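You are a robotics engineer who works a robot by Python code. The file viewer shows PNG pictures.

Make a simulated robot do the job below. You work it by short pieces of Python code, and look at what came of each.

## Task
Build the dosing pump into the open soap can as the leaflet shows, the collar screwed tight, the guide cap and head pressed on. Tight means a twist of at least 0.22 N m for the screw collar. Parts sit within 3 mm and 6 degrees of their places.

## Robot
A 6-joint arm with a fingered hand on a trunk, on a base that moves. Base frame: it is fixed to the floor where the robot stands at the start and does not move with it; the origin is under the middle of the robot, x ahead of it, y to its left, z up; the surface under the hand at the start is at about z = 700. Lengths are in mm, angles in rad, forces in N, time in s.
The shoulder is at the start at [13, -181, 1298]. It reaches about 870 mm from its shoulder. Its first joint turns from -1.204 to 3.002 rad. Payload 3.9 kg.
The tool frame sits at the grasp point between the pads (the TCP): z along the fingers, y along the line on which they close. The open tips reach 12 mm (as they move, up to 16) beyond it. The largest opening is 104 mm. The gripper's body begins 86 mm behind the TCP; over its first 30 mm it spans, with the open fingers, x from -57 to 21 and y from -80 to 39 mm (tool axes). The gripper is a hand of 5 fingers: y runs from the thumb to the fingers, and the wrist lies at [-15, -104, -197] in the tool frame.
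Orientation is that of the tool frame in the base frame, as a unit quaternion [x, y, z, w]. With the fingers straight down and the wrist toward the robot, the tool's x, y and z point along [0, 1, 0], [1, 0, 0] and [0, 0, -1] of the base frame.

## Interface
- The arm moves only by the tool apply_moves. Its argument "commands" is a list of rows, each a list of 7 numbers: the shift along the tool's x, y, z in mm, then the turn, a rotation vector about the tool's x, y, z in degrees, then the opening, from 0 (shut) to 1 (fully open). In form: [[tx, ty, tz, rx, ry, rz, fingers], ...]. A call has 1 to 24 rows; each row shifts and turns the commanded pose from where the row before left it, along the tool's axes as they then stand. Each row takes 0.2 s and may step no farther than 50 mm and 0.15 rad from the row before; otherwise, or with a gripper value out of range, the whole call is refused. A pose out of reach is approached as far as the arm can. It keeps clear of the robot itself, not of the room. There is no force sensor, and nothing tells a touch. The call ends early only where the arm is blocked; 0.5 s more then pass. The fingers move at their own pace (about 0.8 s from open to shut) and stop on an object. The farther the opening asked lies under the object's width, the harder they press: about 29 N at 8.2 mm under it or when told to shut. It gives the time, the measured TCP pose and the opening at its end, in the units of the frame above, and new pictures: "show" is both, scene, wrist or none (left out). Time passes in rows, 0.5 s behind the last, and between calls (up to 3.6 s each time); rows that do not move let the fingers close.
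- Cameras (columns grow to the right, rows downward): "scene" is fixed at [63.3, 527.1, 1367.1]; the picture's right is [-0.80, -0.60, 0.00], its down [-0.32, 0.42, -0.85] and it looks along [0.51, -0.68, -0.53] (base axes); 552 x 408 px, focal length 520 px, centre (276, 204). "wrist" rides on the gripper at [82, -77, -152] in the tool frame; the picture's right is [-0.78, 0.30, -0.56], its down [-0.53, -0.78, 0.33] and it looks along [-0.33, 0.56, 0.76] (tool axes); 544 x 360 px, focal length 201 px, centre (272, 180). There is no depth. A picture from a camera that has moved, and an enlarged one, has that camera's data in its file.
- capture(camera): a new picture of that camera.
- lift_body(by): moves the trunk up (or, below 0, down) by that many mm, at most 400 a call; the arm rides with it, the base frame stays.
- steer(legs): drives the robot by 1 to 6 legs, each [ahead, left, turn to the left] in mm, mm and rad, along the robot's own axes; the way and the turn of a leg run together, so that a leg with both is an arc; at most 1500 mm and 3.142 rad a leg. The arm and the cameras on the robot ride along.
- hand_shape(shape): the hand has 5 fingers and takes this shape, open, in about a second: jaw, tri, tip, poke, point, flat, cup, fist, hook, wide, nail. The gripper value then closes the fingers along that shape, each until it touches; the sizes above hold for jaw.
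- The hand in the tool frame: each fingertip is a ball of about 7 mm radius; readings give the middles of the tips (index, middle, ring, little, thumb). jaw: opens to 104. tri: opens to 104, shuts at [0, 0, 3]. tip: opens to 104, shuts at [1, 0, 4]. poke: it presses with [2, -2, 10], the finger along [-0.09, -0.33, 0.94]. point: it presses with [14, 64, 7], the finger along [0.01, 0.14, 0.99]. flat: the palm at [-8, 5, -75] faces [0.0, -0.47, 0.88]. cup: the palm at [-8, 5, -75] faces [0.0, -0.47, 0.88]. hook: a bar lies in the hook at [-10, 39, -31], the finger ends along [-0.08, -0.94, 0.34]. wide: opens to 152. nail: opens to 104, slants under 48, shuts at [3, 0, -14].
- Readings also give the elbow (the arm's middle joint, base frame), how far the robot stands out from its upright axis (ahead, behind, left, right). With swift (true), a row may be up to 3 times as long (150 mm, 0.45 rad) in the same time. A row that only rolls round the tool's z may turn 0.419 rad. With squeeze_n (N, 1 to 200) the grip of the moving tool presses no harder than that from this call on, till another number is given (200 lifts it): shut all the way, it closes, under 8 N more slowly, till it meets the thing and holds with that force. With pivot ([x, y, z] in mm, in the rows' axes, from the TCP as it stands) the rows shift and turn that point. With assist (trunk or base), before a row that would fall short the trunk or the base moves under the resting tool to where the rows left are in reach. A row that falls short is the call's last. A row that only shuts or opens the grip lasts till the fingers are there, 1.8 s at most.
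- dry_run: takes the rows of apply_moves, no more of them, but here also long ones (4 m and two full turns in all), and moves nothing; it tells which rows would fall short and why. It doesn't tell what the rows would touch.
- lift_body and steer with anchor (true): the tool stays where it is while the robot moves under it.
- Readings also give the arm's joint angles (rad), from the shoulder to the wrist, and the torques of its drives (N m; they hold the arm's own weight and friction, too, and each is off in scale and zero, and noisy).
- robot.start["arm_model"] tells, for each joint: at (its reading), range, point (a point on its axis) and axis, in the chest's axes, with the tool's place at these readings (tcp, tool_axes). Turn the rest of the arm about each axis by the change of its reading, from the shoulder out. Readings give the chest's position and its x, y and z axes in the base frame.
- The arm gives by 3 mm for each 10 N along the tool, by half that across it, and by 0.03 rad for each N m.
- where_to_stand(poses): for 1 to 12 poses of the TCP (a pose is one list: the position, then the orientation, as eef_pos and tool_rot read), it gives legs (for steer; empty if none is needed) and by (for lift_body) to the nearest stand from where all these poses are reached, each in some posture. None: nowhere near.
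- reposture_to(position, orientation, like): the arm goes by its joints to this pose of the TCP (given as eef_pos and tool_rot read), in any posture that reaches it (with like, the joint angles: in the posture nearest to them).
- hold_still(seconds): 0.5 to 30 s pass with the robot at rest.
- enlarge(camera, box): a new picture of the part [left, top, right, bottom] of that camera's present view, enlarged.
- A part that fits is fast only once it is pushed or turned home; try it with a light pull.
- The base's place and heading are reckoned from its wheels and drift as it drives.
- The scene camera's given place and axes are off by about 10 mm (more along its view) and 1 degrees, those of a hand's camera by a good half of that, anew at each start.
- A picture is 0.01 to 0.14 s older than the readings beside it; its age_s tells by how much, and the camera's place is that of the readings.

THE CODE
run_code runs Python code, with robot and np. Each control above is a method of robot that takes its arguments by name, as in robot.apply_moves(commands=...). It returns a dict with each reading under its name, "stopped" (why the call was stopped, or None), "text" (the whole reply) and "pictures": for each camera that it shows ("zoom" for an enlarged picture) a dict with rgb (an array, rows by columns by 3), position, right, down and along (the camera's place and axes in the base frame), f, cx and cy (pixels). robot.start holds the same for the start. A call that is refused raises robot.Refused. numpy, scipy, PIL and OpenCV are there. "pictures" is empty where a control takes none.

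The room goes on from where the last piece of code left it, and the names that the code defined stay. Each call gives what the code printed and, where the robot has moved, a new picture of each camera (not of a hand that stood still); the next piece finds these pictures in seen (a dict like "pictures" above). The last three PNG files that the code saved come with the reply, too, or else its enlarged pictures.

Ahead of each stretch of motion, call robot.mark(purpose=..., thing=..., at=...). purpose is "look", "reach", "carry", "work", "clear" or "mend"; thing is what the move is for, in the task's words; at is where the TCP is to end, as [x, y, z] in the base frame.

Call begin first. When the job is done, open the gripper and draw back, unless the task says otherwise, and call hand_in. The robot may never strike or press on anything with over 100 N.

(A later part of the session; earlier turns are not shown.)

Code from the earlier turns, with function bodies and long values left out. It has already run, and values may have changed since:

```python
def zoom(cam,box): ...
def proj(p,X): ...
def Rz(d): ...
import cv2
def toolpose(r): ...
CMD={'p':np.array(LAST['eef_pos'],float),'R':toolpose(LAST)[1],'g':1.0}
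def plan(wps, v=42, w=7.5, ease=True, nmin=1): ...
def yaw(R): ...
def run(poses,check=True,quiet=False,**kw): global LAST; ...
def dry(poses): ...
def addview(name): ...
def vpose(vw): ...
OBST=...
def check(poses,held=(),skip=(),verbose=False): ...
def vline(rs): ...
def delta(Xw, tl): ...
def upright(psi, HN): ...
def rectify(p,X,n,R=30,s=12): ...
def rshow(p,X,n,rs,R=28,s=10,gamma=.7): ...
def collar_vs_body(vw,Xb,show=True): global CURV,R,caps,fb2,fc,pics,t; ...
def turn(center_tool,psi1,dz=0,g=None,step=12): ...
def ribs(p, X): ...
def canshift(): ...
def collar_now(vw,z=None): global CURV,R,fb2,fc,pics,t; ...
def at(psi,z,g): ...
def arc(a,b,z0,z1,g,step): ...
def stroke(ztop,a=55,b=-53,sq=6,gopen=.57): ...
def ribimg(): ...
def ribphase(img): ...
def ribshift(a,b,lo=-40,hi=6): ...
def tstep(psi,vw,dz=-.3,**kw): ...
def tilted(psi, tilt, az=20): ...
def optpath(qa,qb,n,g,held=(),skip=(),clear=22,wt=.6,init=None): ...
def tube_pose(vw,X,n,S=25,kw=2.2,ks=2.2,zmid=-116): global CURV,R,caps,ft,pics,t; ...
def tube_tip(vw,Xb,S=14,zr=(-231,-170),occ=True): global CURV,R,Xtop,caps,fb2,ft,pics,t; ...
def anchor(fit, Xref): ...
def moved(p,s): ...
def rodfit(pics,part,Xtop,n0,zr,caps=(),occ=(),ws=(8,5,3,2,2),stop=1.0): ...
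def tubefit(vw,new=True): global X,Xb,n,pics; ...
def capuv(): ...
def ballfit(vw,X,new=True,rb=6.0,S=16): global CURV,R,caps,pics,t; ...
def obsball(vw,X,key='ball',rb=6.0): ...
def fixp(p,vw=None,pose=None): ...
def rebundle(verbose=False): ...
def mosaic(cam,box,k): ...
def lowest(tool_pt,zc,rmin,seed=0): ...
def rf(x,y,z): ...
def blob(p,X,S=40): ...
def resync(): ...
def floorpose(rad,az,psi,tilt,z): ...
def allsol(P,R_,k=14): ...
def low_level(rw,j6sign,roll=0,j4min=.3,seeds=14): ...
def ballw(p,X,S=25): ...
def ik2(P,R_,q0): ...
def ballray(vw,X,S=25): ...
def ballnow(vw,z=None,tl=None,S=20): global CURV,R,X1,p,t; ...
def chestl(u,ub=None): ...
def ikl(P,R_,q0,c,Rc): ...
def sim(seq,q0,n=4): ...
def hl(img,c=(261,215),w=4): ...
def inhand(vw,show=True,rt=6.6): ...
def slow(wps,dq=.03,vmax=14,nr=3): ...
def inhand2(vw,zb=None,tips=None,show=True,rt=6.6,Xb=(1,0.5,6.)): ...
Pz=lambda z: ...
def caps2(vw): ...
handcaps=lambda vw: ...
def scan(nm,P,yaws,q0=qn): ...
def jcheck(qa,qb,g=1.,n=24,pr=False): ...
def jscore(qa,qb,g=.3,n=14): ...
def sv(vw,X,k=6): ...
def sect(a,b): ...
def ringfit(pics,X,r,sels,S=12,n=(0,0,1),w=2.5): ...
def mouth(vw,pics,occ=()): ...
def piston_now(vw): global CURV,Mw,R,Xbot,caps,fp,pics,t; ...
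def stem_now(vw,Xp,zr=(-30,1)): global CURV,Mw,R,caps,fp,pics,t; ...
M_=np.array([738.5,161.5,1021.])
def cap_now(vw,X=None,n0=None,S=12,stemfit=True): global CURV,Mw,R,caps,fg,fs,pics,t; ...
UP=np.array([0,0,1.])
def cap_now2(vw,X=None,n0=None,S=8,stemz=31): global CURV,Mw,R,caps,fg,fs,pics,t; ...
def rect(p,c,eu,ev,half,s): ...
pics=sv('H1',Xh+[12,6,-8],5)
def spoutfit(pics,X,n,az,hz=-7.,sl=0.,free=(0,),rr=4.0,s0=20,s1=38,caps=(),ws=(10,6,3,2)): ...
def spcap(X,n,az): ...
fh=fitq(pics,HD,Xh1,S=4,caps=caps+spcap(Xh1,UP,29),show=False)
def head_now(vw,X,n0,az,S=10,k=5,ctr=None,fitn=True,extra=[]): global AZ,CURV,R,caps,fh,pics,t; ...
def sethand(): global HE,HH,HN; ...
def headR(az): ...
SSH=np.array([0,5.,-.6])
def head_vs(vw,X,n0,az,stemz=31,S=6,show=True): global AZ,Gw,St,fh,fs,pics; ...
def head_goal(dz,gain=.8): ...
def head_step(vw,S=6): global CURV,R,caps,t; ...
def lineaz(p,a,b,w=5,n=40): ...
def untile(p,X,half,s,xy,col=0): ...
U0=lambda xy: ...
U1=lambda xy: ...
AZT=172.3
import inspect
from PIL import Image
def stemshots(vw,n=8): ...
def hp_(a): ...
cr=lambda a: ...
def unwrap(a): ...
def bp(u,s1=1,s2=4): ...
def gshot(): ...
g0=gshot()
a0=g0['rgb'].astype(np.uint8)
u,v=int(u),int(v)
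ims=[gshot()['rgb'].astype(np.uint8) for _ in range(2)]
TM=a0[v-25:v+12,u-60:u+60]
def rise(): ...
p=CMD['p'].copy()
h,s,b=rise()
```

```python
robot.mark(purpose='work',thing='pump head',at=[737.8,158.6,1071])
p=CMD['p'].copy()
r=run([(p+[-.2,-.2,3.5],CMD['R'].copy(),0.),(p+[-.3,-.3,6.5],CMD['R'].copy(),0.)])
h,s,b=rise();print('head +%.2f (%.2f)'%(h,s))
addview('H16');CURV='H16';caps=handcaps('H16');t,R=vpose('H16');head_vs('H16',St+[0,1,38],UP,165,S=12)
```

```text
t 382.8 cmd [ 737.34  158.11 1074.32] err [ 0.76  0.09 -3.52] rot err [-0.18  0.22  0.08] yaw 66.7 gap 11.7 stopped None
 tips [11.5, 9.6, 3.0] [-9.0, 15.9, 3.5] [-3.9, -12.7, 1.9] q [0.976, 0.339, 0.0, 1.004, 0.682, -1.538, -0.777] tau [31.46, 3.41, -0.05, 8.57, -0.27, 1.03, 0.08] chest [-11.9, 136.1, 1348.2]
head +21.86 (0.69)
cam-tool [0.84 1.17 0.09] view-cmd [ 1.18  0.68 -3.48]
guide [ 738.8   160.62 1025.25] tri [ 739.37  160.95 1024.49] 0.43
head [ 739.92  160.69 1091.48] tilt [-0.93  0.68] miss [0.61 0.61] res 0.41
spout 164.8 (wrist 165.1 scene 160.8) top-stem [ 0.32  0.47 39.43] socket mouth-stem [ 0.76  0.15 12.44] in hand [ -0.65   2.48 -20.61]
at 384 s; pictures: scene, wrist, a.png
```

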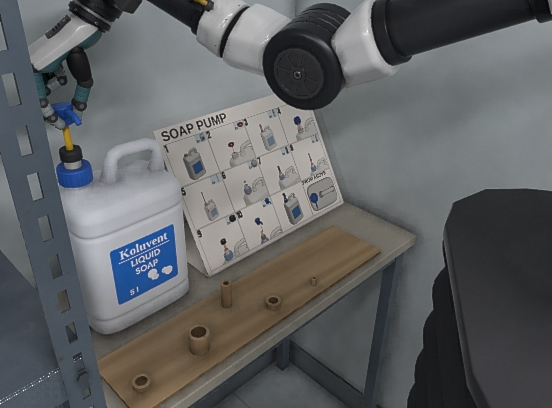

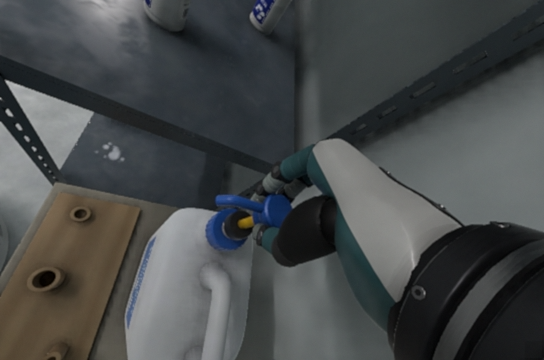

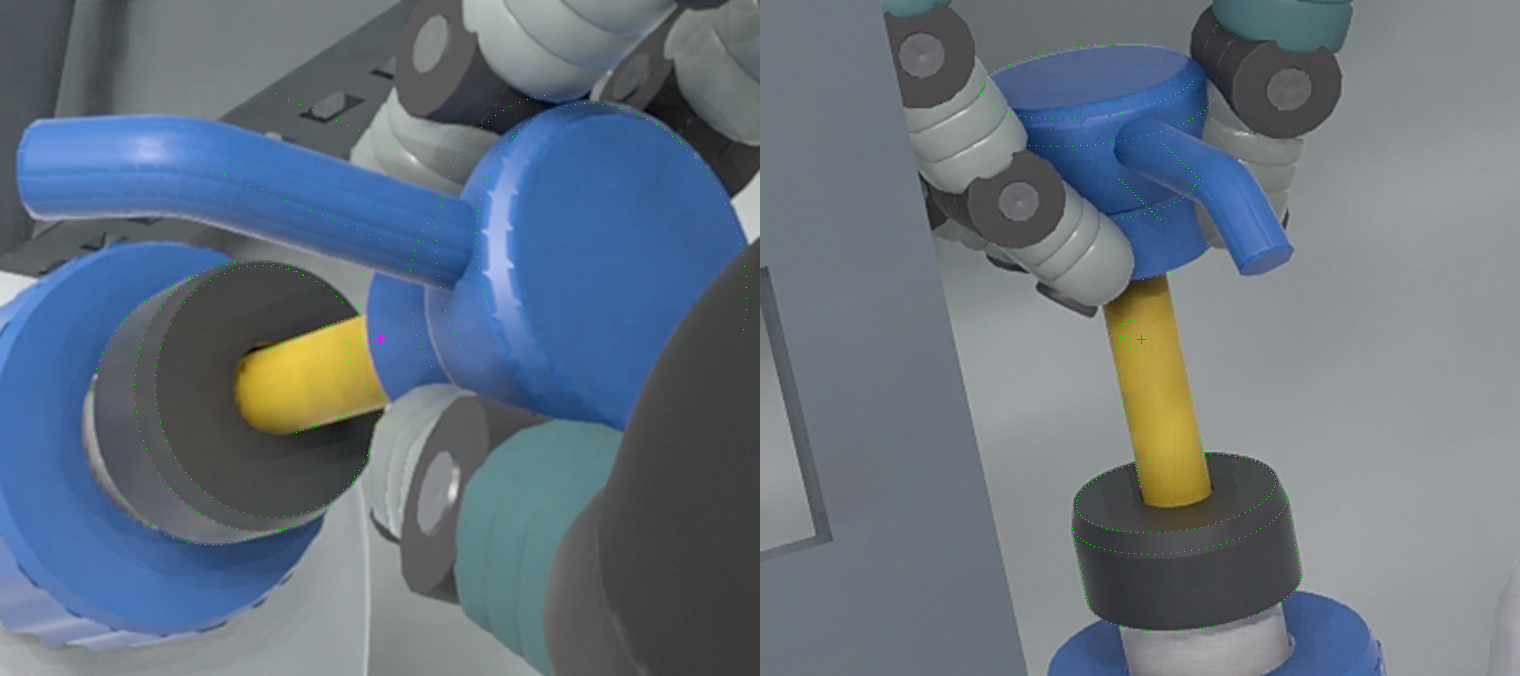

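```python
head_vs('H16',St+[0,0.5,39.3],UP,174,S=10)
```

```text
guide [ 738.8   160.6  1025.25] tri [ 739.38  160.94 1024.48] 0.44
head [ 739.98  160.49 1091.71] tilt [-0.14 -0.07] miss [0.51 0.51] res 0.48
spout 173.3 (wrist 173.2 scene 174.1) top-stem [ 0.38  0.3  39.66] socket mouth-stem [ 0.45  0.33 12.67] in hand [ -0.78   2.32 -20.85]
at 384 s; pictures: a.png
```

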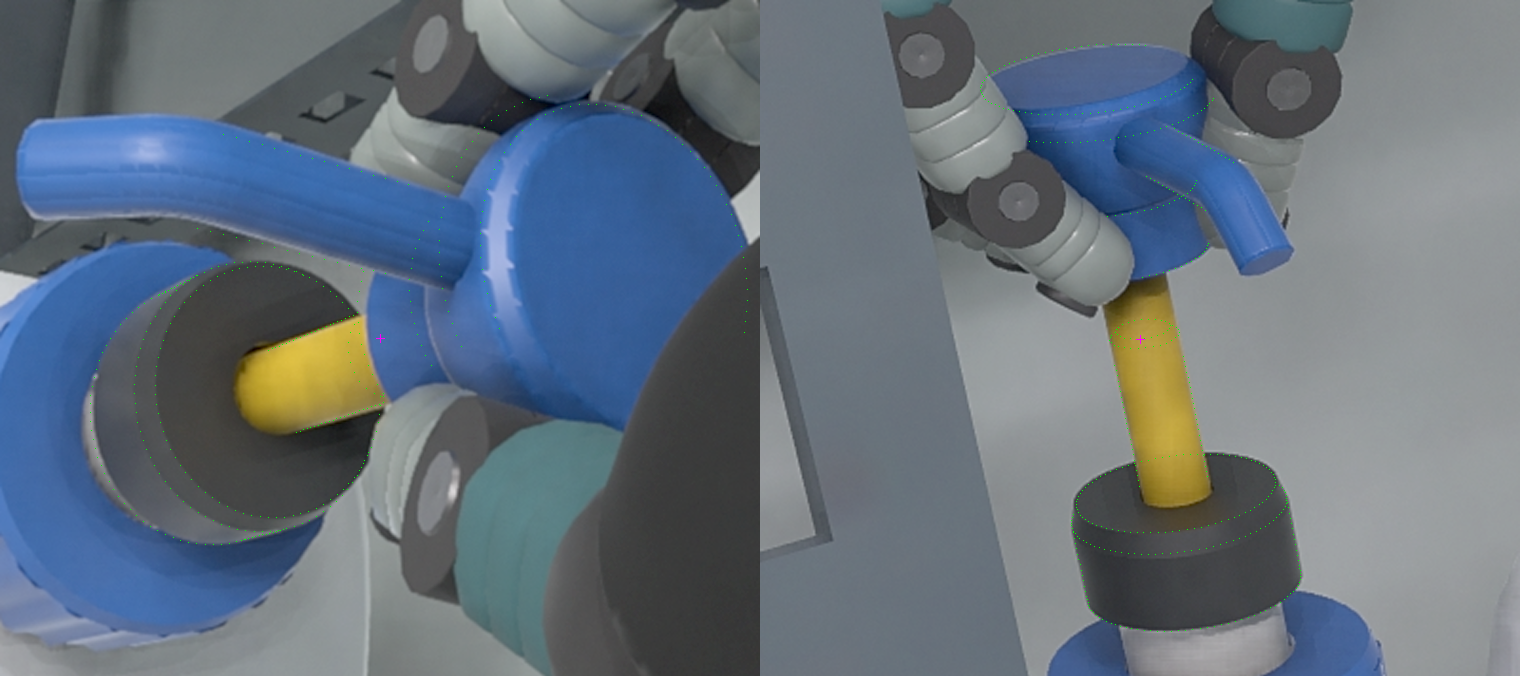

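```python
robot.mark(purpose='work',thing='pump head',at=[738.4,158.9,1048.5])
p=CMD['p'].copy();e=np.array([737.8,158.5,1048.0])
r=run([(p+(e-p)*s,CMD['R'].copy(),0.) for s in (.15,.4,.65,.85,.96,1.)],squeeze_n=10)
addview('H17');CURV='H17';caps=handcaps('H17');t,R=vpose('H17');head_vs('H17',St+[0,0.5,17.5],UP,172,S=12)
```

```text
t 385.2 cmd [ 737.8  158.5 1048. ] err [-1.   2.1  2.5] rot err [-0.1   0.09  0.08] yaw 66.7 gap 17.1 stopped None
 tips [8.8, 12.7, 4.3] [-8.6, 15.1, 3.4] [1.6, -15.8, 3.0] q [0.962, 0.332, 0.0, 0.96, 0.684, -1.485, -0.808] tau [24.25, 3.74, -0.02, 5.92, -0.59, 0.64, -0.12] chest [-13.1, 135.4, 1346.9]
cam-tool [ 1.36  1.22 -1.28] view-cmd [-0.32  2.71  1.86]
guide [ 737.93  161.85 1025.25] tri [ 737.97  161.89 1025.29] 0.33
head [ 738.85  160.14 1070.5 ] tilt [ 1.8  -1.55] miss [0.18 0.18] res 0.32
spout 172.3 (wrist 172.5 scene 170.6) top-stem [ 0.12 -1.31 18.45] socket mouth-stem [-0.73 -0.59 -8.52] in hand [ -1.84  -0.21 -20.63]
at 385 s; pictures: scene, wrist, a.png
```

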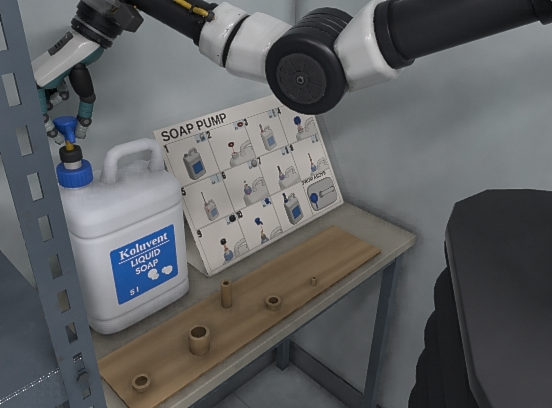

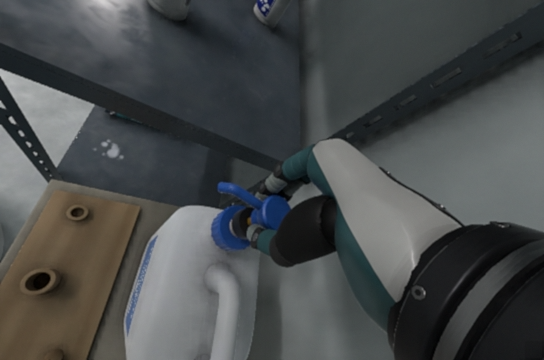

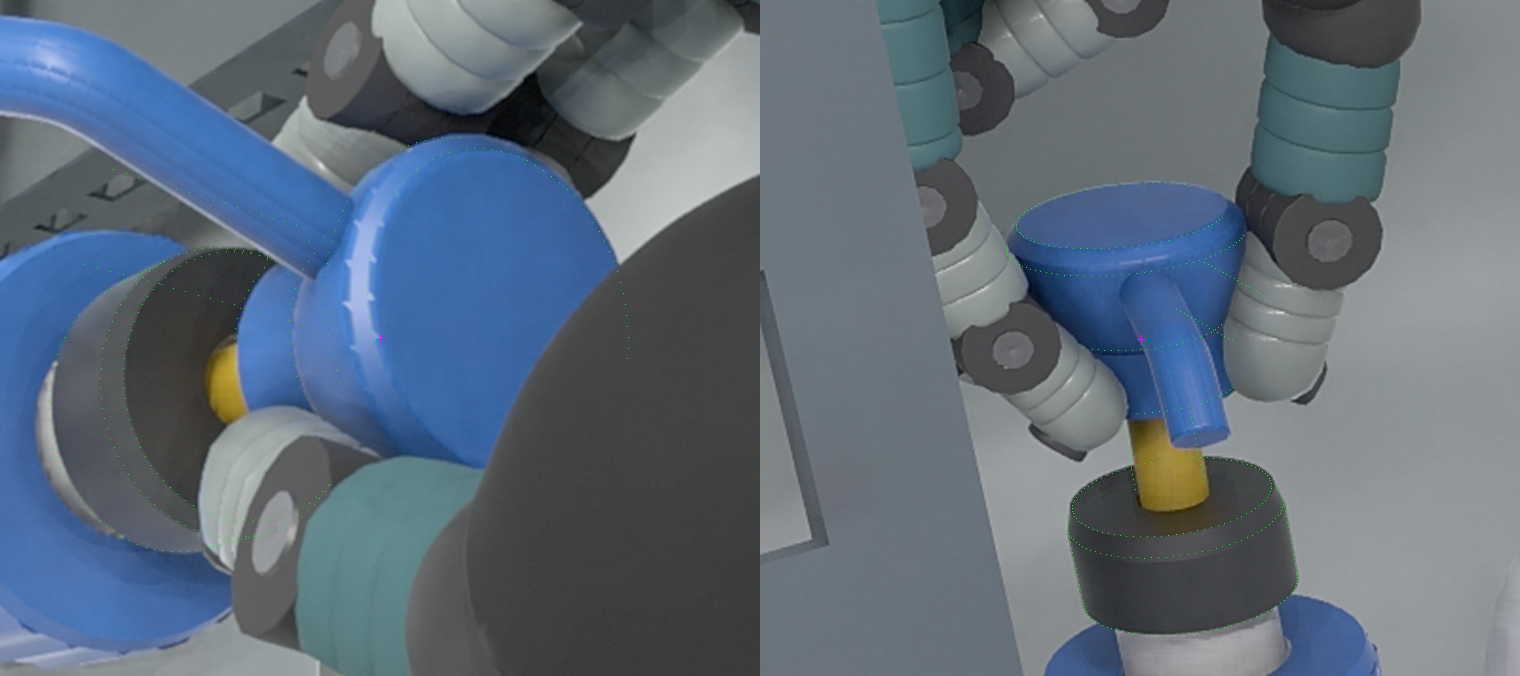

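```python
def spout_scan(pics,X,n):
    best=[]
    for az in np.arange(110,230,1.):
        a=np.radians(az);e=np.array([np.cos(a),np.sin(a),0]);e-=n*(e@n);sc=0
        for p in pics:
            C=X-5.8*n+np.linspace(24,42,10)[:,None]*e;sd=np.cross(C-p['position'],e);sd/=np.linalg.norm(sd,axis=1)[:,None]
            uv=proj(p,np.r_[C,C+3*sd,C-3*sd]).round().astype(int);H,W_=p['rgb'].shape[:2]
            ok=(uv[:,0]>=0)&(uv[:,0]<W_)&(uv[:,1]>=0)&(uv[:,1]<H);c=p['rgb'][uv[ok,1],uv[ok,0]].astype(float)
            sc+=((c[:,2]>c[:,0]+35)&(c[:,2]>c[:,1]+20)).sum()/30
        best.append((sc,az))
    m=max(b[0] for b in best);return np.mean([b[1] for b in best if b[0]>m-.04]),m
def headstate(vw,z=17.5,show=True):
    global CURV,caps,t,R
    addview(vw);CURV=vw;caps=handcaps(vw);t,R=vpose(vw)
    head_vs(vw,M_+[.3,0,31.05+z],UP,165,S=12,show=False)
    az,m=spout_scan([moved(p,s) for p,s in zip(pics,anchor(fh,fh['X']))],fh['X'],fh['n']);print('scan',az,m)
    head_vs(vw,fh['X'],fh['n'],az,S=6,show=show)
headstate('H17',18.4)
```

```text
cam-tool [ 1.36  1.22 -1.28] view-cmd [-0.32  2.71  1.86]
guide [ 737.91  161.9  1025.25] tri [ 737.91  161.93 1025.32] 0.31
head [ 739.01  160.09 1070.48] tilt [ 1.75 -1.39] miss [0.16 0.16] res 0.36
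spout 166.2 (wrist 165.9 scene 166.9) top-stem [ 0.3  -1.41 18.43] socket mouth-stem [-0.52 -0.76 -8.55] in hand [ -2.01  -0.19 -20.61]
scan 157.0 2.0
guide [ 737.93  161.95 1025.25] tri [ 737.91  161.96 1025.34] 0.4
head [ 739.18  160.1  1070.4 ] tilt [ 1.87 -1.39] miss [0.15 0.15] res 0.3
spout 157.6 (wrist 157.6 scene 155.0) top-stem [ 0.45 -1.46 18.35] socket mouth-stem [-0.44 -0.8  -8.62] in hand [ -2.15  -0.12 -20.53]
at 385 s; pictures: a.png
```

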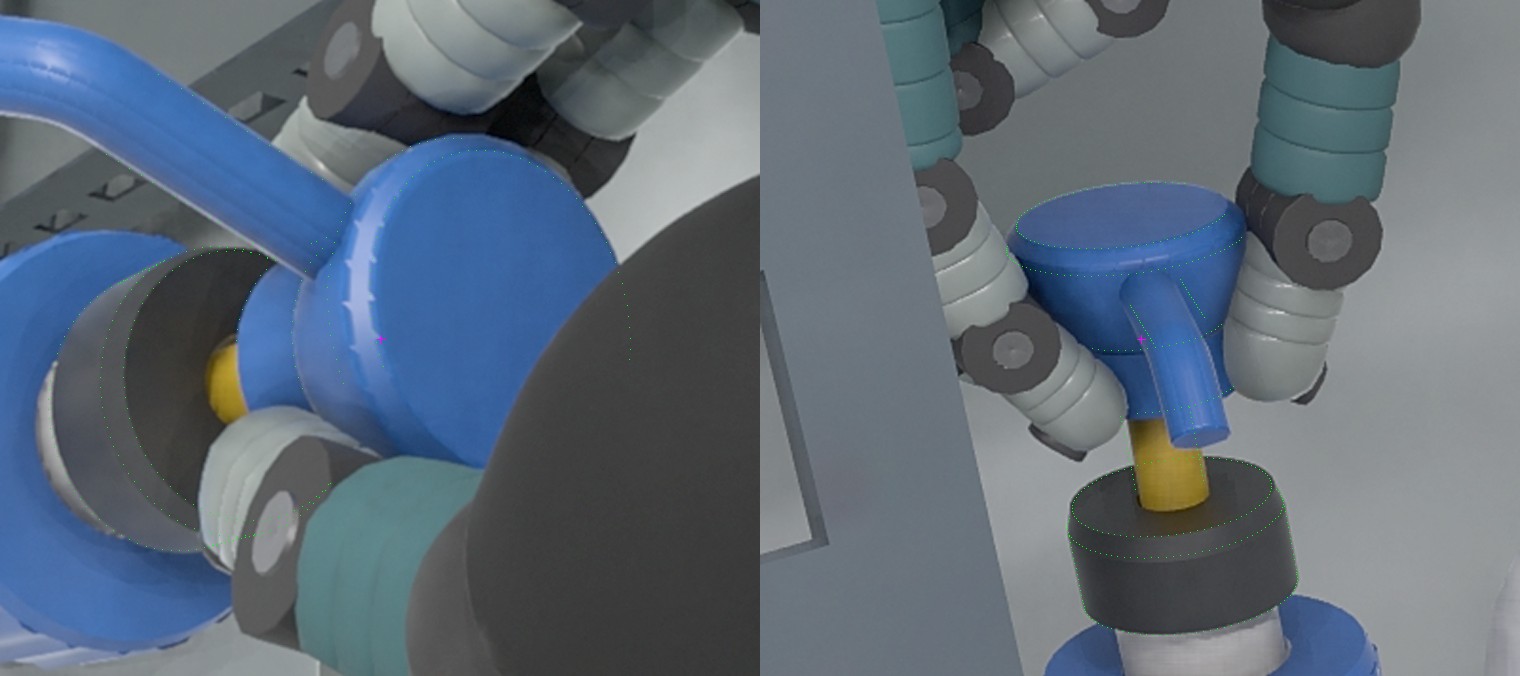

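```python
robot.mark(purpose='mend',thing='pump head',at=[738.2,160.2,1051])
R0_=CMD['R'].copy()
P1_=np.array([737.6,159.6,1050.3]);P2_=np.array([737.9,159.4,1051.5])
poses=[(P1_,R0_,.30),(P1_,R0_,.36)]+[(P1_+(P2_-P1_)*s,Rz(-16*s)@R0_,.36) for s in (.3,.75,1.)]
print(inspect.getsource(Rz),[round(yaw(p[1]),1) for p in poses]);print(dry(poses))
```

```text
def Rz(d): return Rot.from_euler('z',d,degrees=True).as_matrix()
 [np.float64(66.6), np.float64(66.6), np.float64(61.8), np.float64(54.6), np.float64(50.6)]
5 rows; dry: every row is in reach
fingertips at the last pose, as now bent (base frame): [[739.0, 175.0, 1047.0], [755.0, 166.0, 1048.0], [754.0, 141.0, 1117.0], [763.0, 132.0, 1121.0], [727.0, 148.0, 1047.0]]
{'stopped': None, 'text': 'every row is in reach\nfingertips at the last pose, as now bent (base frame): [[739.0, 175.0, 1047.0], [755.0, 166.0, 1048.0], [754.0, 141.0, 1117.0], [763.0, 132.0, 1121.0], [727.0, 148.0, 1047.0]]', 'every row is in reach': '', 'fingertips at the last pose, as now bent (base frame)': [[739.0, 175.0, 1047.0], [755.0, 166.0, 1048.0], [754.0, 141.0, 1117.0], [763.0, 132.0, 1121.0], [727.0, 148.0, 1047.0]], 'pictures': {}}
at 385 s; pictures: scene, wrist
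```

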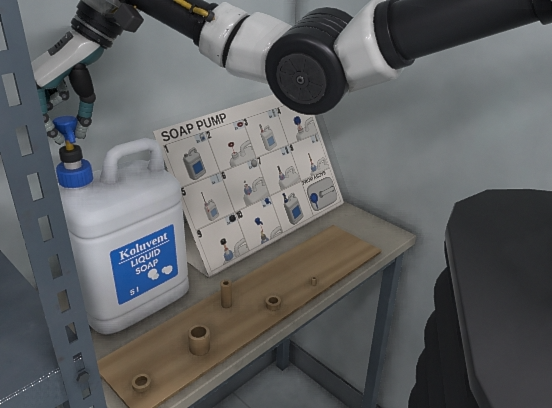

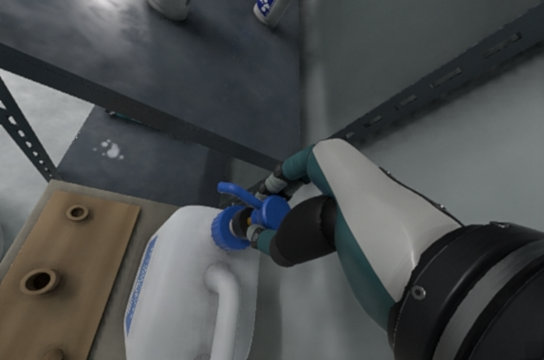

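```python
print(OBST.keys() if hasattr(OBST,'keys') else OBST)
print(check(poses))
```

```text
dict_keys(['can', 'handle', 'neck', 'leaf', 'back', 'right', 'rack', 'table', 'tubestand', 'piston', 'head', 'bodystand', 'guide', 'springstand', 'smallstand'])
5 rows; unreachable 0 margin [ 0.53 61.78] max dq 0.14 {'neck': (19, 0), 'piston': (10, 0), 'guide': (15, 0)}
None
at 385 s; pictures: none, as the robot has not moved
```

```python
robot.mark(purpose='mend',thing='pump head',at=[738.2,160.2,1051])
r=run(poses)
headstate('H18',17.5)
```

```text
t 387.3 cmd [ 737.9  159.4 1051.5] err [ 0.8  0.1 -1.3] rot err [0.25 0.06 0.03] yaw 50.6 gap 37.9 stopped None
 tips [8.6, 25.8, 3.3] [-7.5, 26.8, 3.7] [-0.1, -27.1, 2.7] q [0.853, 0.305, 0.0, 1.145, 0.534, -1.424, -0.485] tau [26.5, 2.5, -0.32, 7.16, -0.36, 0.99, -0.05] chest [-12.1, 134.9, 1347.6]
cam-tool [-0.29  1.12 -0.03] view-cmd [ 0.65  0.66 -1.32]
guide [ 737.85  161.03 1025.25] tri [ 738.4   161.33 1024.85] 0.37
head [ 737.62  161.72 1070.52] tilt [1.15 0.35] miss [0.05 0.05] res 0.26
spout 166.6 (wrist 165.8 scene 168.3) top-stem [-1.03  1.09 18.47] socket mouth-stem [-1.57  0.92 -8.53] in hand [  1.69   0.99 -20.33]
scan 153.5 2.0
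guide [ 737.77  161.19 1025.25] tri [ 738.23  161.46 1024.96] 0.29
head [ 737.92  161.69 1070.39] tilt [1.12 0.18] miss [0.1 0.1] res 0.29
spout 154.2 (wrist 154.3 scene 152.7) top-stem [-0.65  0.9  18.34] socket mouth-stem [-1.18  0.82 -8.66] in hand [  1.43   1.16 -20.2 ]
at 387 s; pictures: scene, wrist, a.png
```

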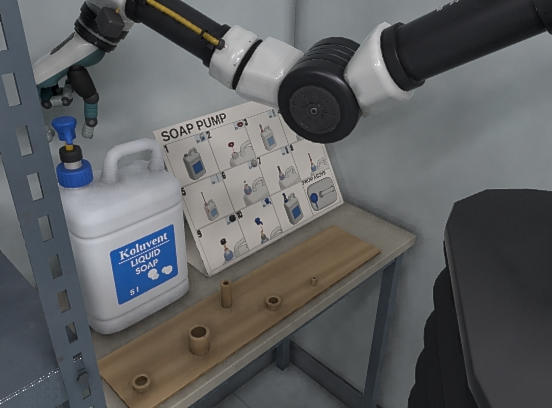

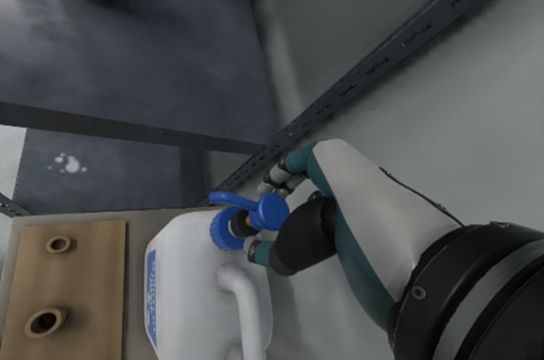

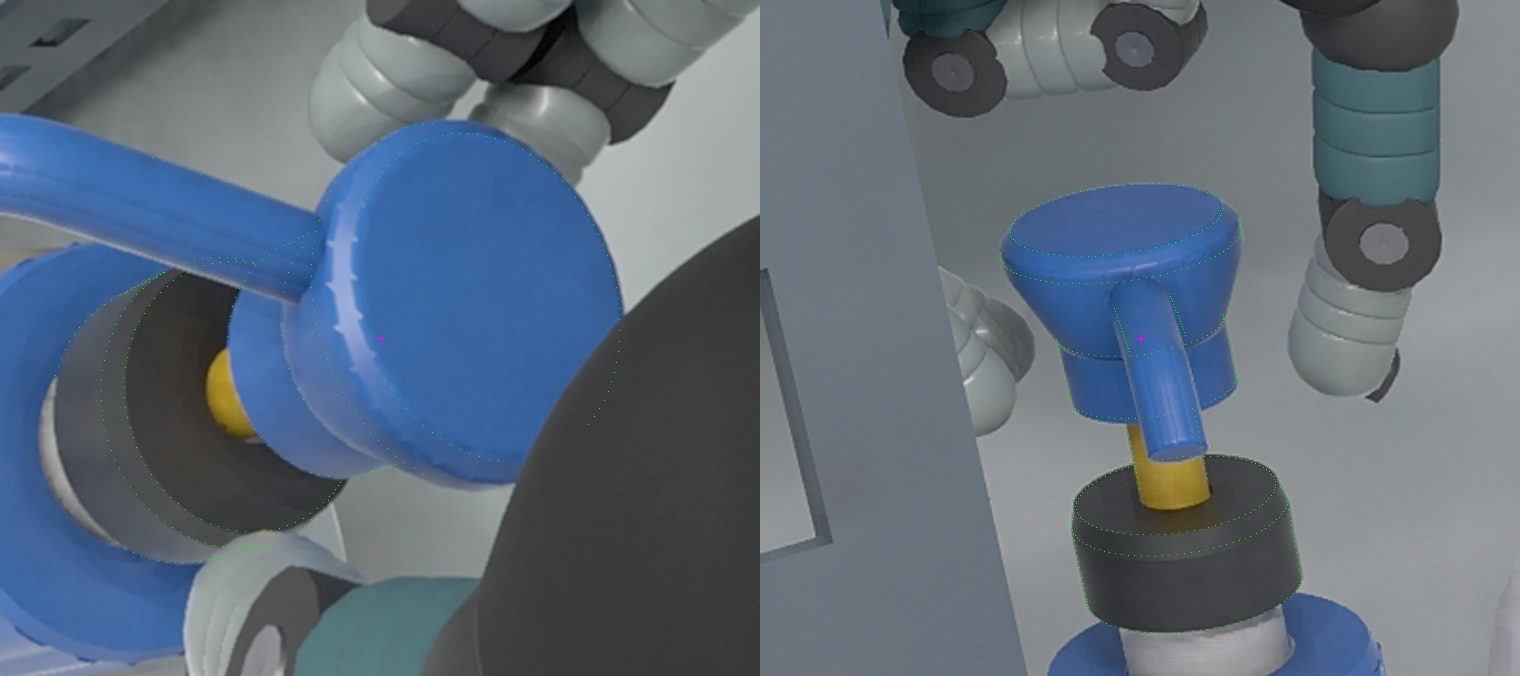

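```python
robot.mark(purpose='mend',thing='pump head',at=[738.6,160,1050])
R0_=CMD['R'].copy();p=CMD['p'].copy()
r=run([(p,R0_,0.)],squeeze_n=5)
headstate('H19',18.3,show=False)
d=AZT-AZ;print('turn',d)
if 10<d<23.5 and r['finger_gap']<24:
    p2=p+[0.1,0,0]
    r=run([(p+(p2-p)*s,Rz(d*s)@R0_,0.) for s in (.2,.5,.8,1.)])
    headstate('H20',18.3)
```

```text
t 388.7 cmd [ 737.9  159.4 1051.5] err [ 0.7  0.1 -1.5] rot err [0.39 0.13 0.14] yaw 50.7 gap 18.2 stopped None
 tips [9.1, 15.2, 4.5] [-8.4, 14.5, 3.3] [0.0, -16.7, 3.0] q [0.853, 0.305, 0.0, 1.145, 0.534, -1.426, -0.487] tau [26.62, 3.1, -0.02, 7.24, -0.28, 0.88, 0.04] chest [-12.0, 134.8, 1347.6]
cam-tool [-0.35  1.18 -0.07] view-cmd [ 0.52  0.69 -1.53]
guide [ 737.99  161.08 1025.25] tri [ 738.5   161.34 1024.84] 0.3
head [ 737.04  161.12 1070.78] tilt [ 0.05 -0.26] miss [0.15 0.15] res 0.39
spout 167.2 (wrist 166.0 scene 168.1) top-stem [-1.76  0.44 18.73] socket mouth-stem [-1.78  0.56 -8.27] in hand [  1.66   0.24 -20.81]
scan 154.5 2.0
guide [ 737.93  161.21 1025.25] tri [ 738.36  161.44 1024.92] 0.27
head [ 737.34  161.01 1070.61] tilt [-0.03 -0.12] miss [0.13 0.13] res 0.29
spout 154.8 (wrist 154.8 scene 152.8) top-stem [-1.38  0.2  18.56] socket mouth-stem [-1.37  0.26 -8.44] in hand [  1.36   0.35 -20.64]
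turn 17.48221600892893
t 390.0 cmd [ 738.   159.4 1051.5] err [0.8 0.3 0.2] rot err [-0.08  0.19  0.02] yaw 68.1 gap 17.9 stopped None
 tips [9.1, 15.2, 4.5] [-8.4, 14.5, 3.3] [0.0, -16.7, 3.0] q [0.976, 0.333, 0.0, 0.941, 0.693, -1.494, -0.833] tau [28.19, 3.06, -0.37, 6.55, -0.14, 0.49, 0.03] chest [-11.8, 134.9, 1347.6]
cam-tool [ 0.42  1.27 -1.24] view-cmd [ 1.01  0.93 -0.42]
guide [ 738.36  161.31 1025.25] tri [ 738.64  161.47 1024.91] 0.31
head [ 737.88  161.12 1071.1 ] tilt [0.26 0.56] miss [0.32 0.32] res 0.38
spout 168.2 (wrist 165.3 scene 168.5) top-stem [-1.28  0.21 19.05] socket mouth-stem [-1.4  -0.06 -7.95] in hand [  1.22   0.52 -20.02]
scan 171.0 1.9333333333333333
guide [ 738.34  161.33 1025.25] tri [ 738.62  161.49 1024.93] 0.31
head [ 737.96  161.05 1071.04] tilt [0.14 0.58] miss [0.37 0.37] res 0.36
spout 172.5 (wrist 172.5 scene 168.5) top-stem [-1.19  0.12 18.99] socket mouth-stem [-1.26 -0.16 -8.01] in hand [  1.13   0.48 -19.96]
at 390 s; pictures: scene, wrist, a.png
```

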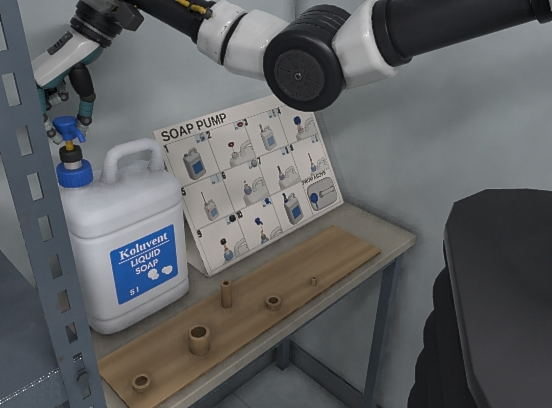

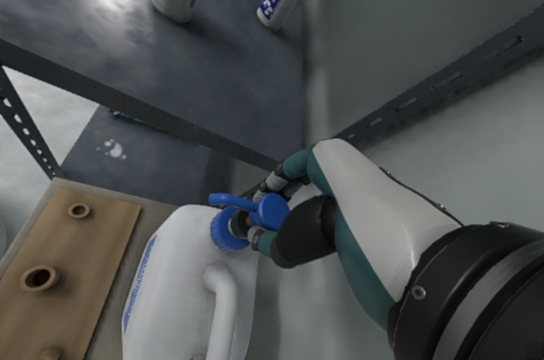

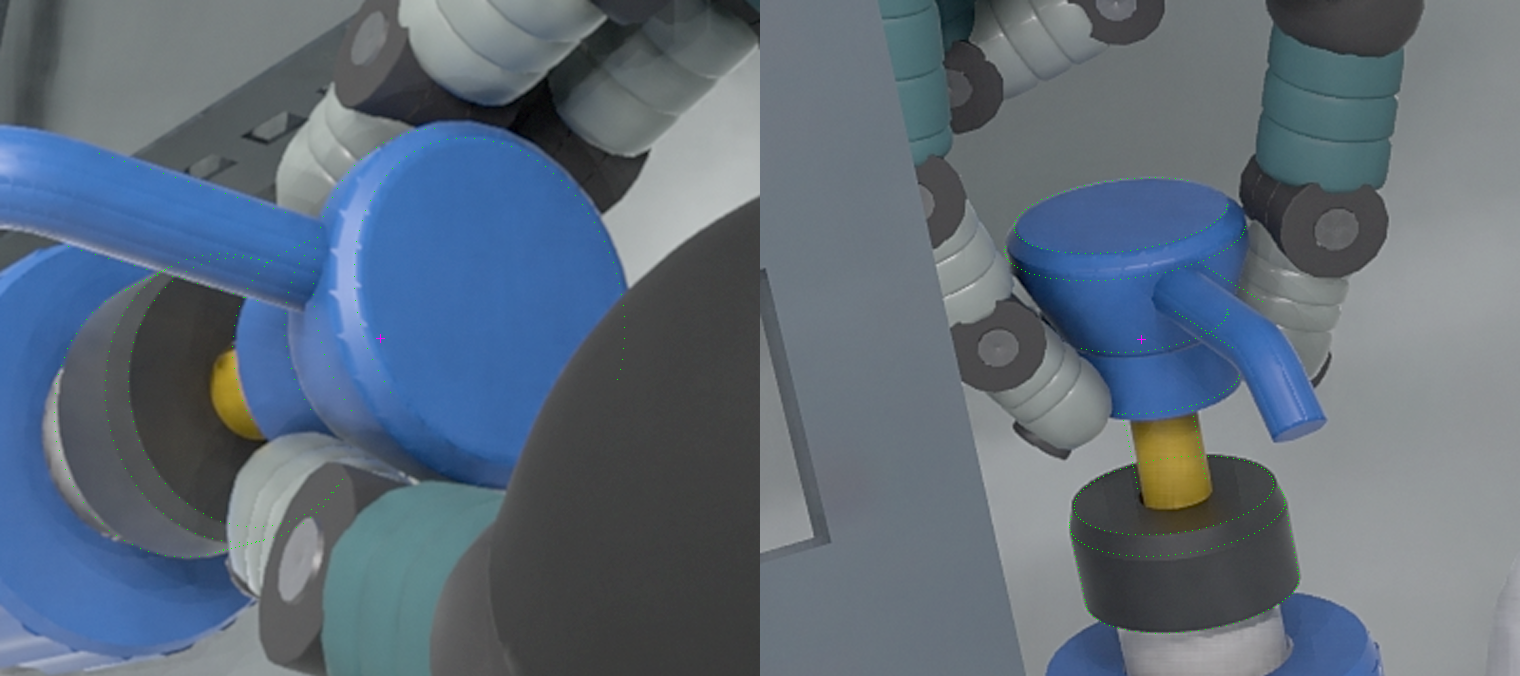

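```python
robot.mark(purpose='clear',thing='pump head',at=[738.8,159.9,1050.5])
R0_=CMD['R'].copy();p=CMD['p']+[0.2,0.2,-1.0]
r=run([(p,R0_,0.),(p,R0_,.24),(p,R0_,.44)])
headstate('H21',18.3)
```

```text
t 391.8 cmd [ 738.2  159.6 1050.5] err [ 0.   1.2 -1.3] rot err [ 0.05  0.28 -0.23] yaw 67.9 gap 45.0 stopped None
 tips [8.7, 30.2, 4.3] [-7.9, 29.8, 4.3] [0.0, -31.2, 2.7] q [0.974, 0.332, 0.0, 0.937, 0.691, -1.489, -0.833] tau [28.42, 2.81, -0.37, 7.19, -0.14, 0.66, 0.08] chest [-11.9, 134.8, 1347.6]
cam-tool [ 1.23  1.02 -1.37] view-cmd [ 0.62  1.71 -1.99]
guide [ 738.13  161.05 1025.25] tri [ 738.59  161.35 1024.81] 0.47
head [ 737.4   161.15 1070.45] tilt [0.34 0.8 ] miss [0.01 0.01] res 0.32
spout 168.4 (wrist 165.4 scene 168.7) top-stem [-1.53  0.5  18.4 ] socket mouth-stem [-1.69  0.12 -8.6 ] in hand [  1.16  -0.42 -21.95]
scan 171.0 2.0
guide [ 738.12  161.06 1025.25] tri [ 738.59  161.36 1024.82] 0.45
head [ 737.43  161.1  1070.46] tilt [0.3  0.62] miss [0.09 0.09] res 0.32
spout 172.0 (wrist 172.1 scene 168.6) top-stem [-1.5   0.44 18.41] socket mouth-stem [-1.64  0.15 -8.59] in hand [  1.12  -0.45 -21.95]
at 392 s; pictures: scene, wrist, a.png
```

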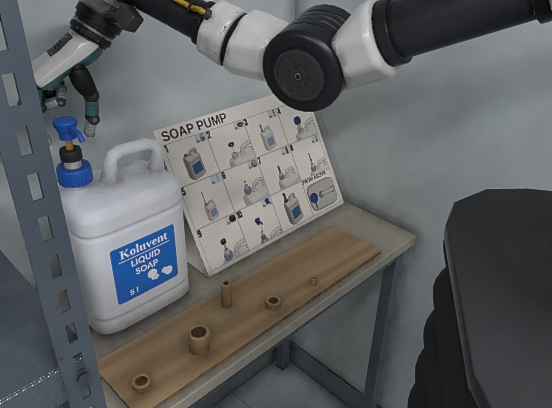

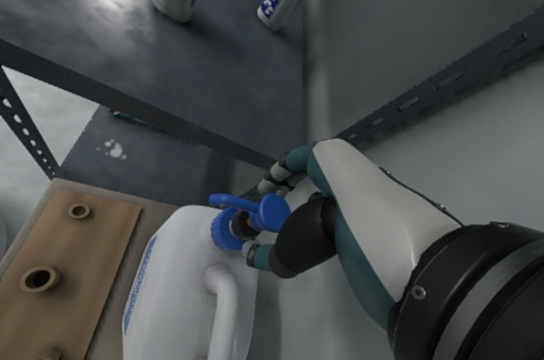

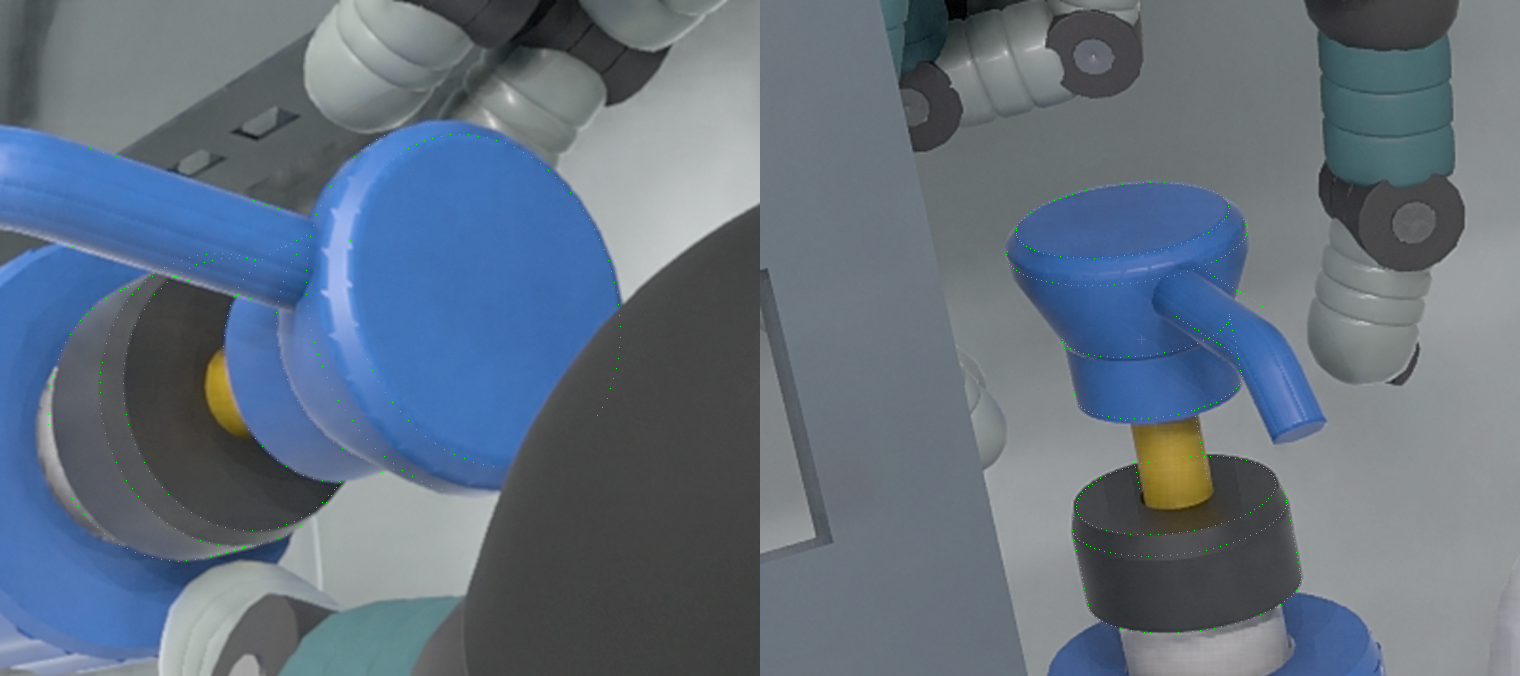

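```python
robot.mark(purpose='reach',thing='pump head',at=[739,162,1096])
R0_=CMD['R'].copy();p=CMD['p'].copy()
HT=np.array([738.0,161.3,1070.4])
off=R0_@np.array([2,-2,10.]);print(off)
Pp=HT-off-np.array([.4,.7,-1.])   # command at first touch
print(Pp)
poses=plan([(p+[0,0,18],None,.5),(Pp+[0,0,15],None,.5)],v=22)
check(poses,skip=('head','piston','guide'));print(dry(poses)['text'])
r=run(poses)
r=robot.hand_shape(shape='poke');LAST=r
print({k:v for k,v in r.items() if k in('eef_pos','fingertips','finger_gap','shape','joint torques','stopped')})
```

```text
[ -2.47  -1.03 -10.04]
[ 740.07  161.63 1081.44]
4 rows; unreachable 0 margin [ 0.44 60.75] max dq 0.04 {'neck': (30, 0)}
4 rows; dry: every row is in reach
fingertips at the last pose, as now bent (base frame): [[743.0, 194.0, 1092.0], [759.0, 187.0, 1092.0], [760.0, 146.0, 1153.0], [771.0, 142.0, 1158.0], [729.0, 134.0, 1092.0]]
every row is in reach
fingertips at the last pose, as now bent (base frame): [[743.0, 194.0, 1092.0], [759.0, 187.0, 1092.0], [760.0, 146.0, 1153.0], [771.0, 142.0, 1158.0], [729.0, 134.0, 1092.0]]
t 393.1 cmd [ 740.07  161.63 1096.44] err [ 0.83  1.17 -1.04] rot err [ 0.05  0.28 -0.23] yaw 67.9 gap 49.8 stopped None
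 tips [9.4, 32.0, 4.0] [-8.6, 32.3, 4.3] [0.0, -33.9, 3.2] q [1.038, 0.333, 0.0, 0.97, 0.679, -1.573, -0.787] tau [27.86, 2.95, -0.13, 6.81, -0.07, 0.72, -0.02] chest [-11.8, 134.9, 1347.6]
{'stopped': None, 'eef_pos': [740.8, 162.3, 1095.0], 'finger_gap': 0.0, 'shape': 'poke', 'fingertips': [[1.6, 4.7, 5.6], [-9.1, -3.0, -40.5], [-24.5, -7.8, -51.2], [-39.2, -8.7, -56.1], [10.0, -1.9, -36.7]], 'joint torques': [28.94, 2.61, 0.04, 6.65, -0.24, 0.77, 0.03]}
at 395 s; pictures: scene, wrist
```

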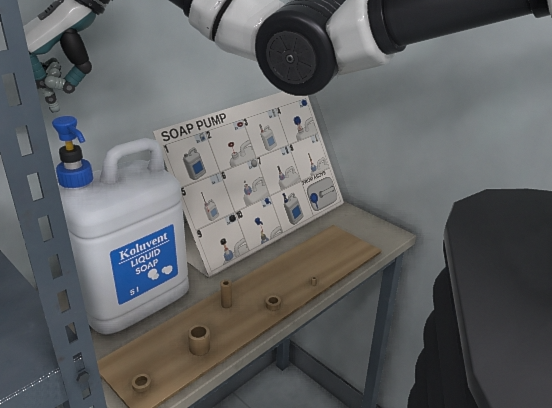

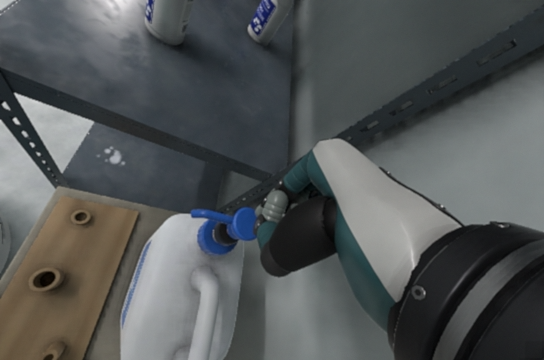

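```python
r=robot.capture(camera='scene');print({k:v for k,v in r.items() if k in('eef_pos','fingertips','finger_gap','shape','joint torques','stopped')})
if 'fingertips' in r: LAST=r
t,R=toolpose(LAST);tip=t+R@np.array(LAST['fingertips'][0]);print('tip',tip,'head',HT)
z=zoom('scene',[20,75,112,143]);pz=moved(fixp(z),SSH)
Image.fromarray(z['rgb'].astype(np.uint8)).save('b.png')
print(proj(pz,tip),proj(pz,HT))
```

```text
{'stopped': None}
tip [ 741.15  167.29 1089.43] head [ 738.   161.3 1070.4]
[220.41 195.21] [266.44 268.04]
at 395 s; pictures: b.png
```

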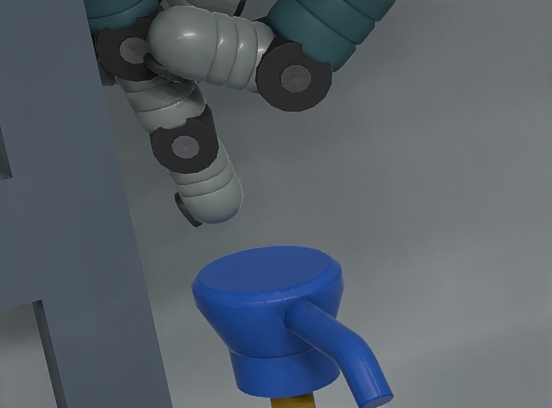

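```python
robot.mark(purpose='work',thing='pump head',at=[737.1,156,1082])
R0_=CMD['R'].copy();p=CMD['p'].copy();CMD['g']=1.
q_=p+[-3.7,-6.4,0]
poses=[(p+[-2.6,-4.5,-3],R0_,1.),(q_+[0,0,-8],R0_,1.),(q_+[0,0,-12],R0_,1.),(q_+[0,0,-17],R0_,1.),(q_+[0,0,-22],R0_,1.),(q_+[0,0,-26],R0_,1.)]
r=run(poses,squeeze_n=200)
z2=zoom('scene',[20,75,112,143]);Image.fromarray(np.hstack([z['rgb'],z2['rgb']]).astype(np.uint8)).save('b.png')
try: headstate('H22',17.8)
except Exception as e: print(e)
```

```text
t 396.4 cmd [ 736.37  155.23 1070.44] err [0.03 2.17 6.56] rot err [ 0.32 -0.12 -0.23] yaw 67.9 gap 0.0 stopped None
 tips [3.8, -3.9, 1.3] [-8.7, -3.5, -47.6] [5.6, -3.4, -41.3] q [0.995, 0.346, 0.0, 0.983, 0.703, -1.543, -0.803] tau [17.15, 2.71, -0.19, 2.21, -0.8, -0.28, -0.28] chest [-14.3, 135.4, 1347.3]
cam-tool [ 0.95  0.84 -0.03] view-cmd [0.5  2.59 6.54]
guide [ 737.61  160.84 1025.25] tri [ 738.2   161.31 1024.84] 0.28
head [ 737.16  159.92 1068.7 ] tilt [-0.22 -0.49] miss [0.64 0.64] res 0.52
spout 164.9 (wrist 164.1 scene 170.0) top-stem [-1.25 -0.52 16.65] socket mouth-stem [ -1.14  -0.29 -10.35] in hand [0.59 1.89 8.32]
scan 177.0 1.7333333333333334
guide [ 737.59  160.84 1025.25] tri [ 738.19  161.31 1024.86] 0.28
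head [ 736.67  160.17 1069.16] tilt [-0.9   0.15] miss [0.58 0.58] res 0.63
spout 178.7 (wrist 178.7 scene 170.0) top-stem [-1.72 -0.28 17.11] socket mouth-stem [-1.3  -0.35 -9.88] in hand [1.13 1.95 7.85]
at 397 s; pictures: scene, wrist, b.png, a.png
```

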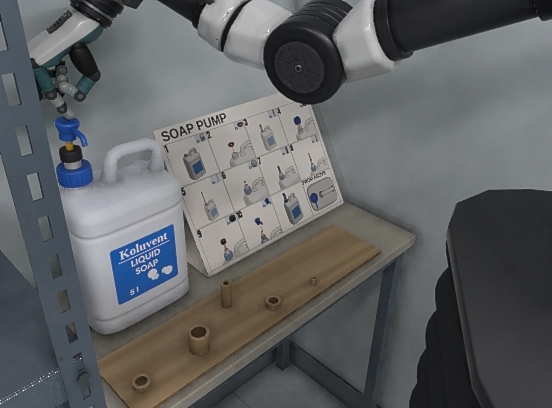

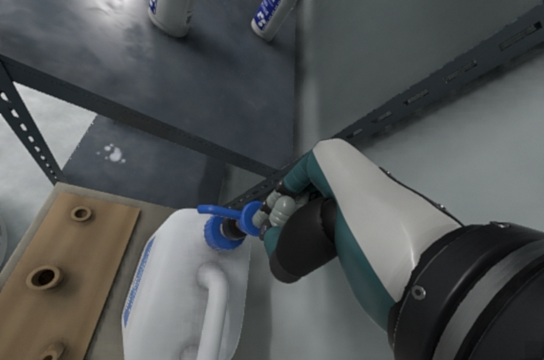

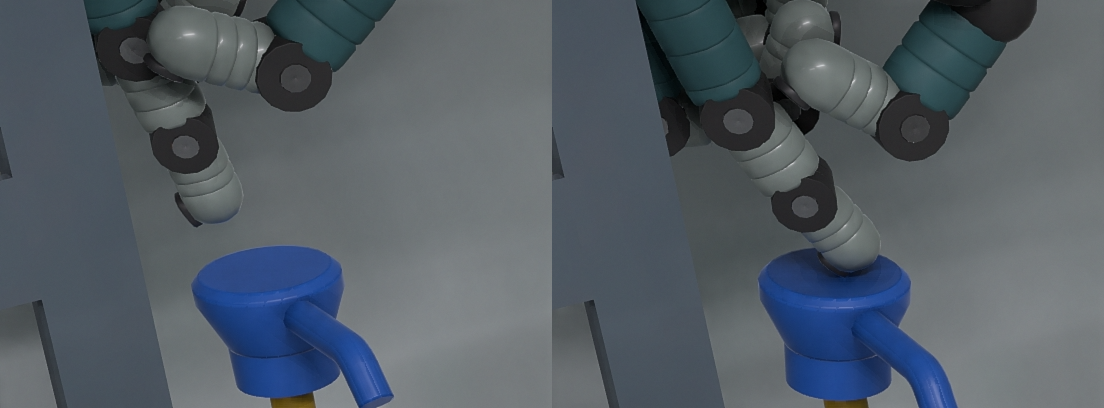

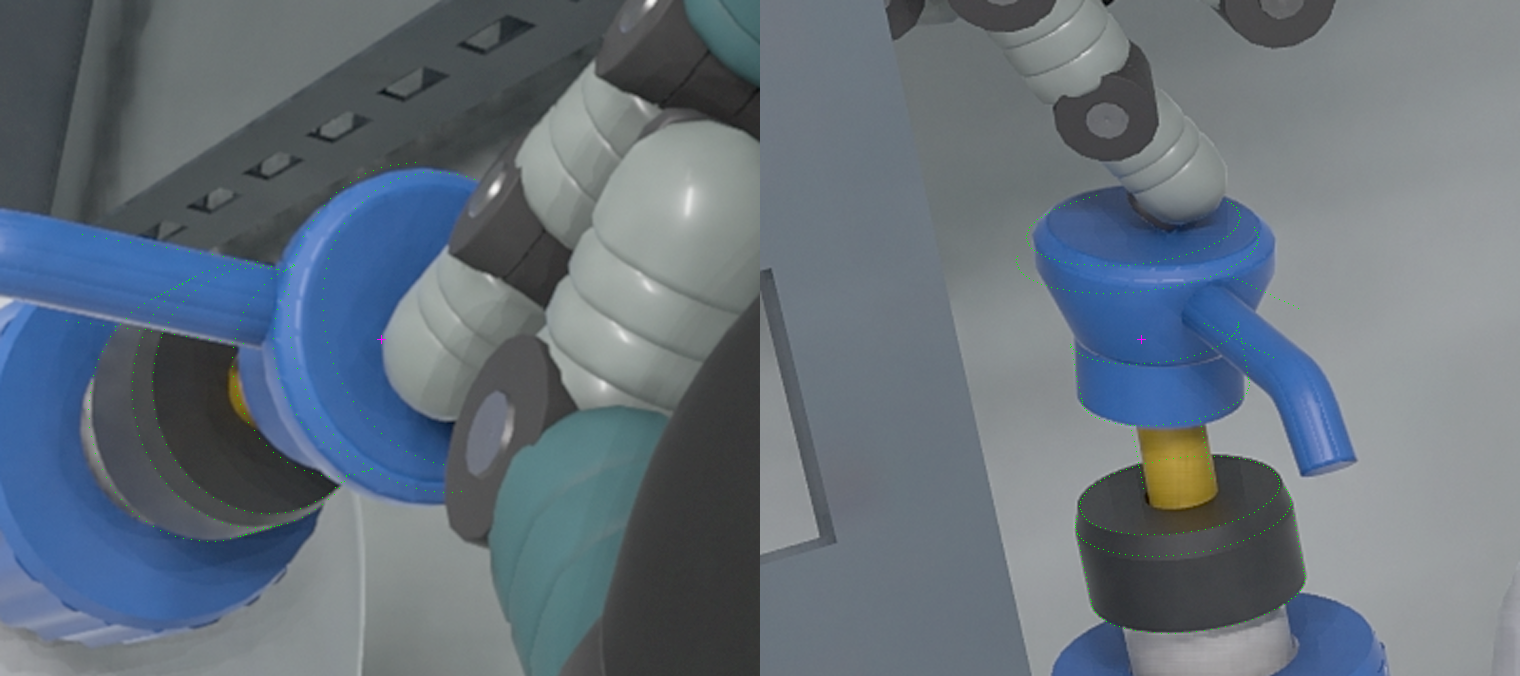

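```python
robot.mark(purpose='clear',thing='pump head',at=[737,156.5,1096])
R0_=CMD['R'].copy()
poses=[(q_+[0,0,d],R0_,1.) for d in (-22,-17,-12,-6,0)]
r=run(poses)
headstate('H23',18.)
```

```text
t 398.0 cmd [ 736.37  155.23 1096.44] err [ 1.33  0.77 -0.44] rot err [-0.08  0.19 -0.23] yaw 67.9 gap 0.0 stopped None
 tips [2.0, -0.5, 3.0] [-8.7, -3.5, -47.6] [5.6, -3.4, -41.3] q [1.012, 0.349, 0.0, 1.014, 0.698, -1.588, -0.777] tau [28.86, 2.41, -0.13, 6.46, -0.16, 0.64, -0.01] chest [-12.1, 134.6, 1346.5]
cam-tool [-0.9  -0.34 -0.79] view-cmd [ 0.88  0.6  -0.84]
guide [ 738.46  160.78 1025.25] tri [ 738.95  161.12 1024.64] 0.44
head [ 736.86  160.76 1070.11] tilt [-2.34 -0.39] miss [0.15 0.15] res 0.41
spout 169.0 (wrist 167.1 scene 169.0) top-stem [-2.4   0.38 18.06] socket mouth-stem [-1.3   0.56 -8.92] in hand [ 2.37  4.14 25.53]
scan 172.0 1.8
guide [ 738.46  160.79 1025.25] tri [ 738.94  161.13 1024.65] 0.29
head [ 737.02  160.81 1069.83] tilt [-3.03  0.22] miss [0.24 0.24] res 0.47
spout 173.4 (wrist 173.2 scene 169.9) top-stem [-2.25  0.41 17.78] socket mouth-stem [-0.82  0.31 -9.18] in hand [ 2.24  4.23 25.81]
at 398 s; pictures: scene, wrist, a.png
```

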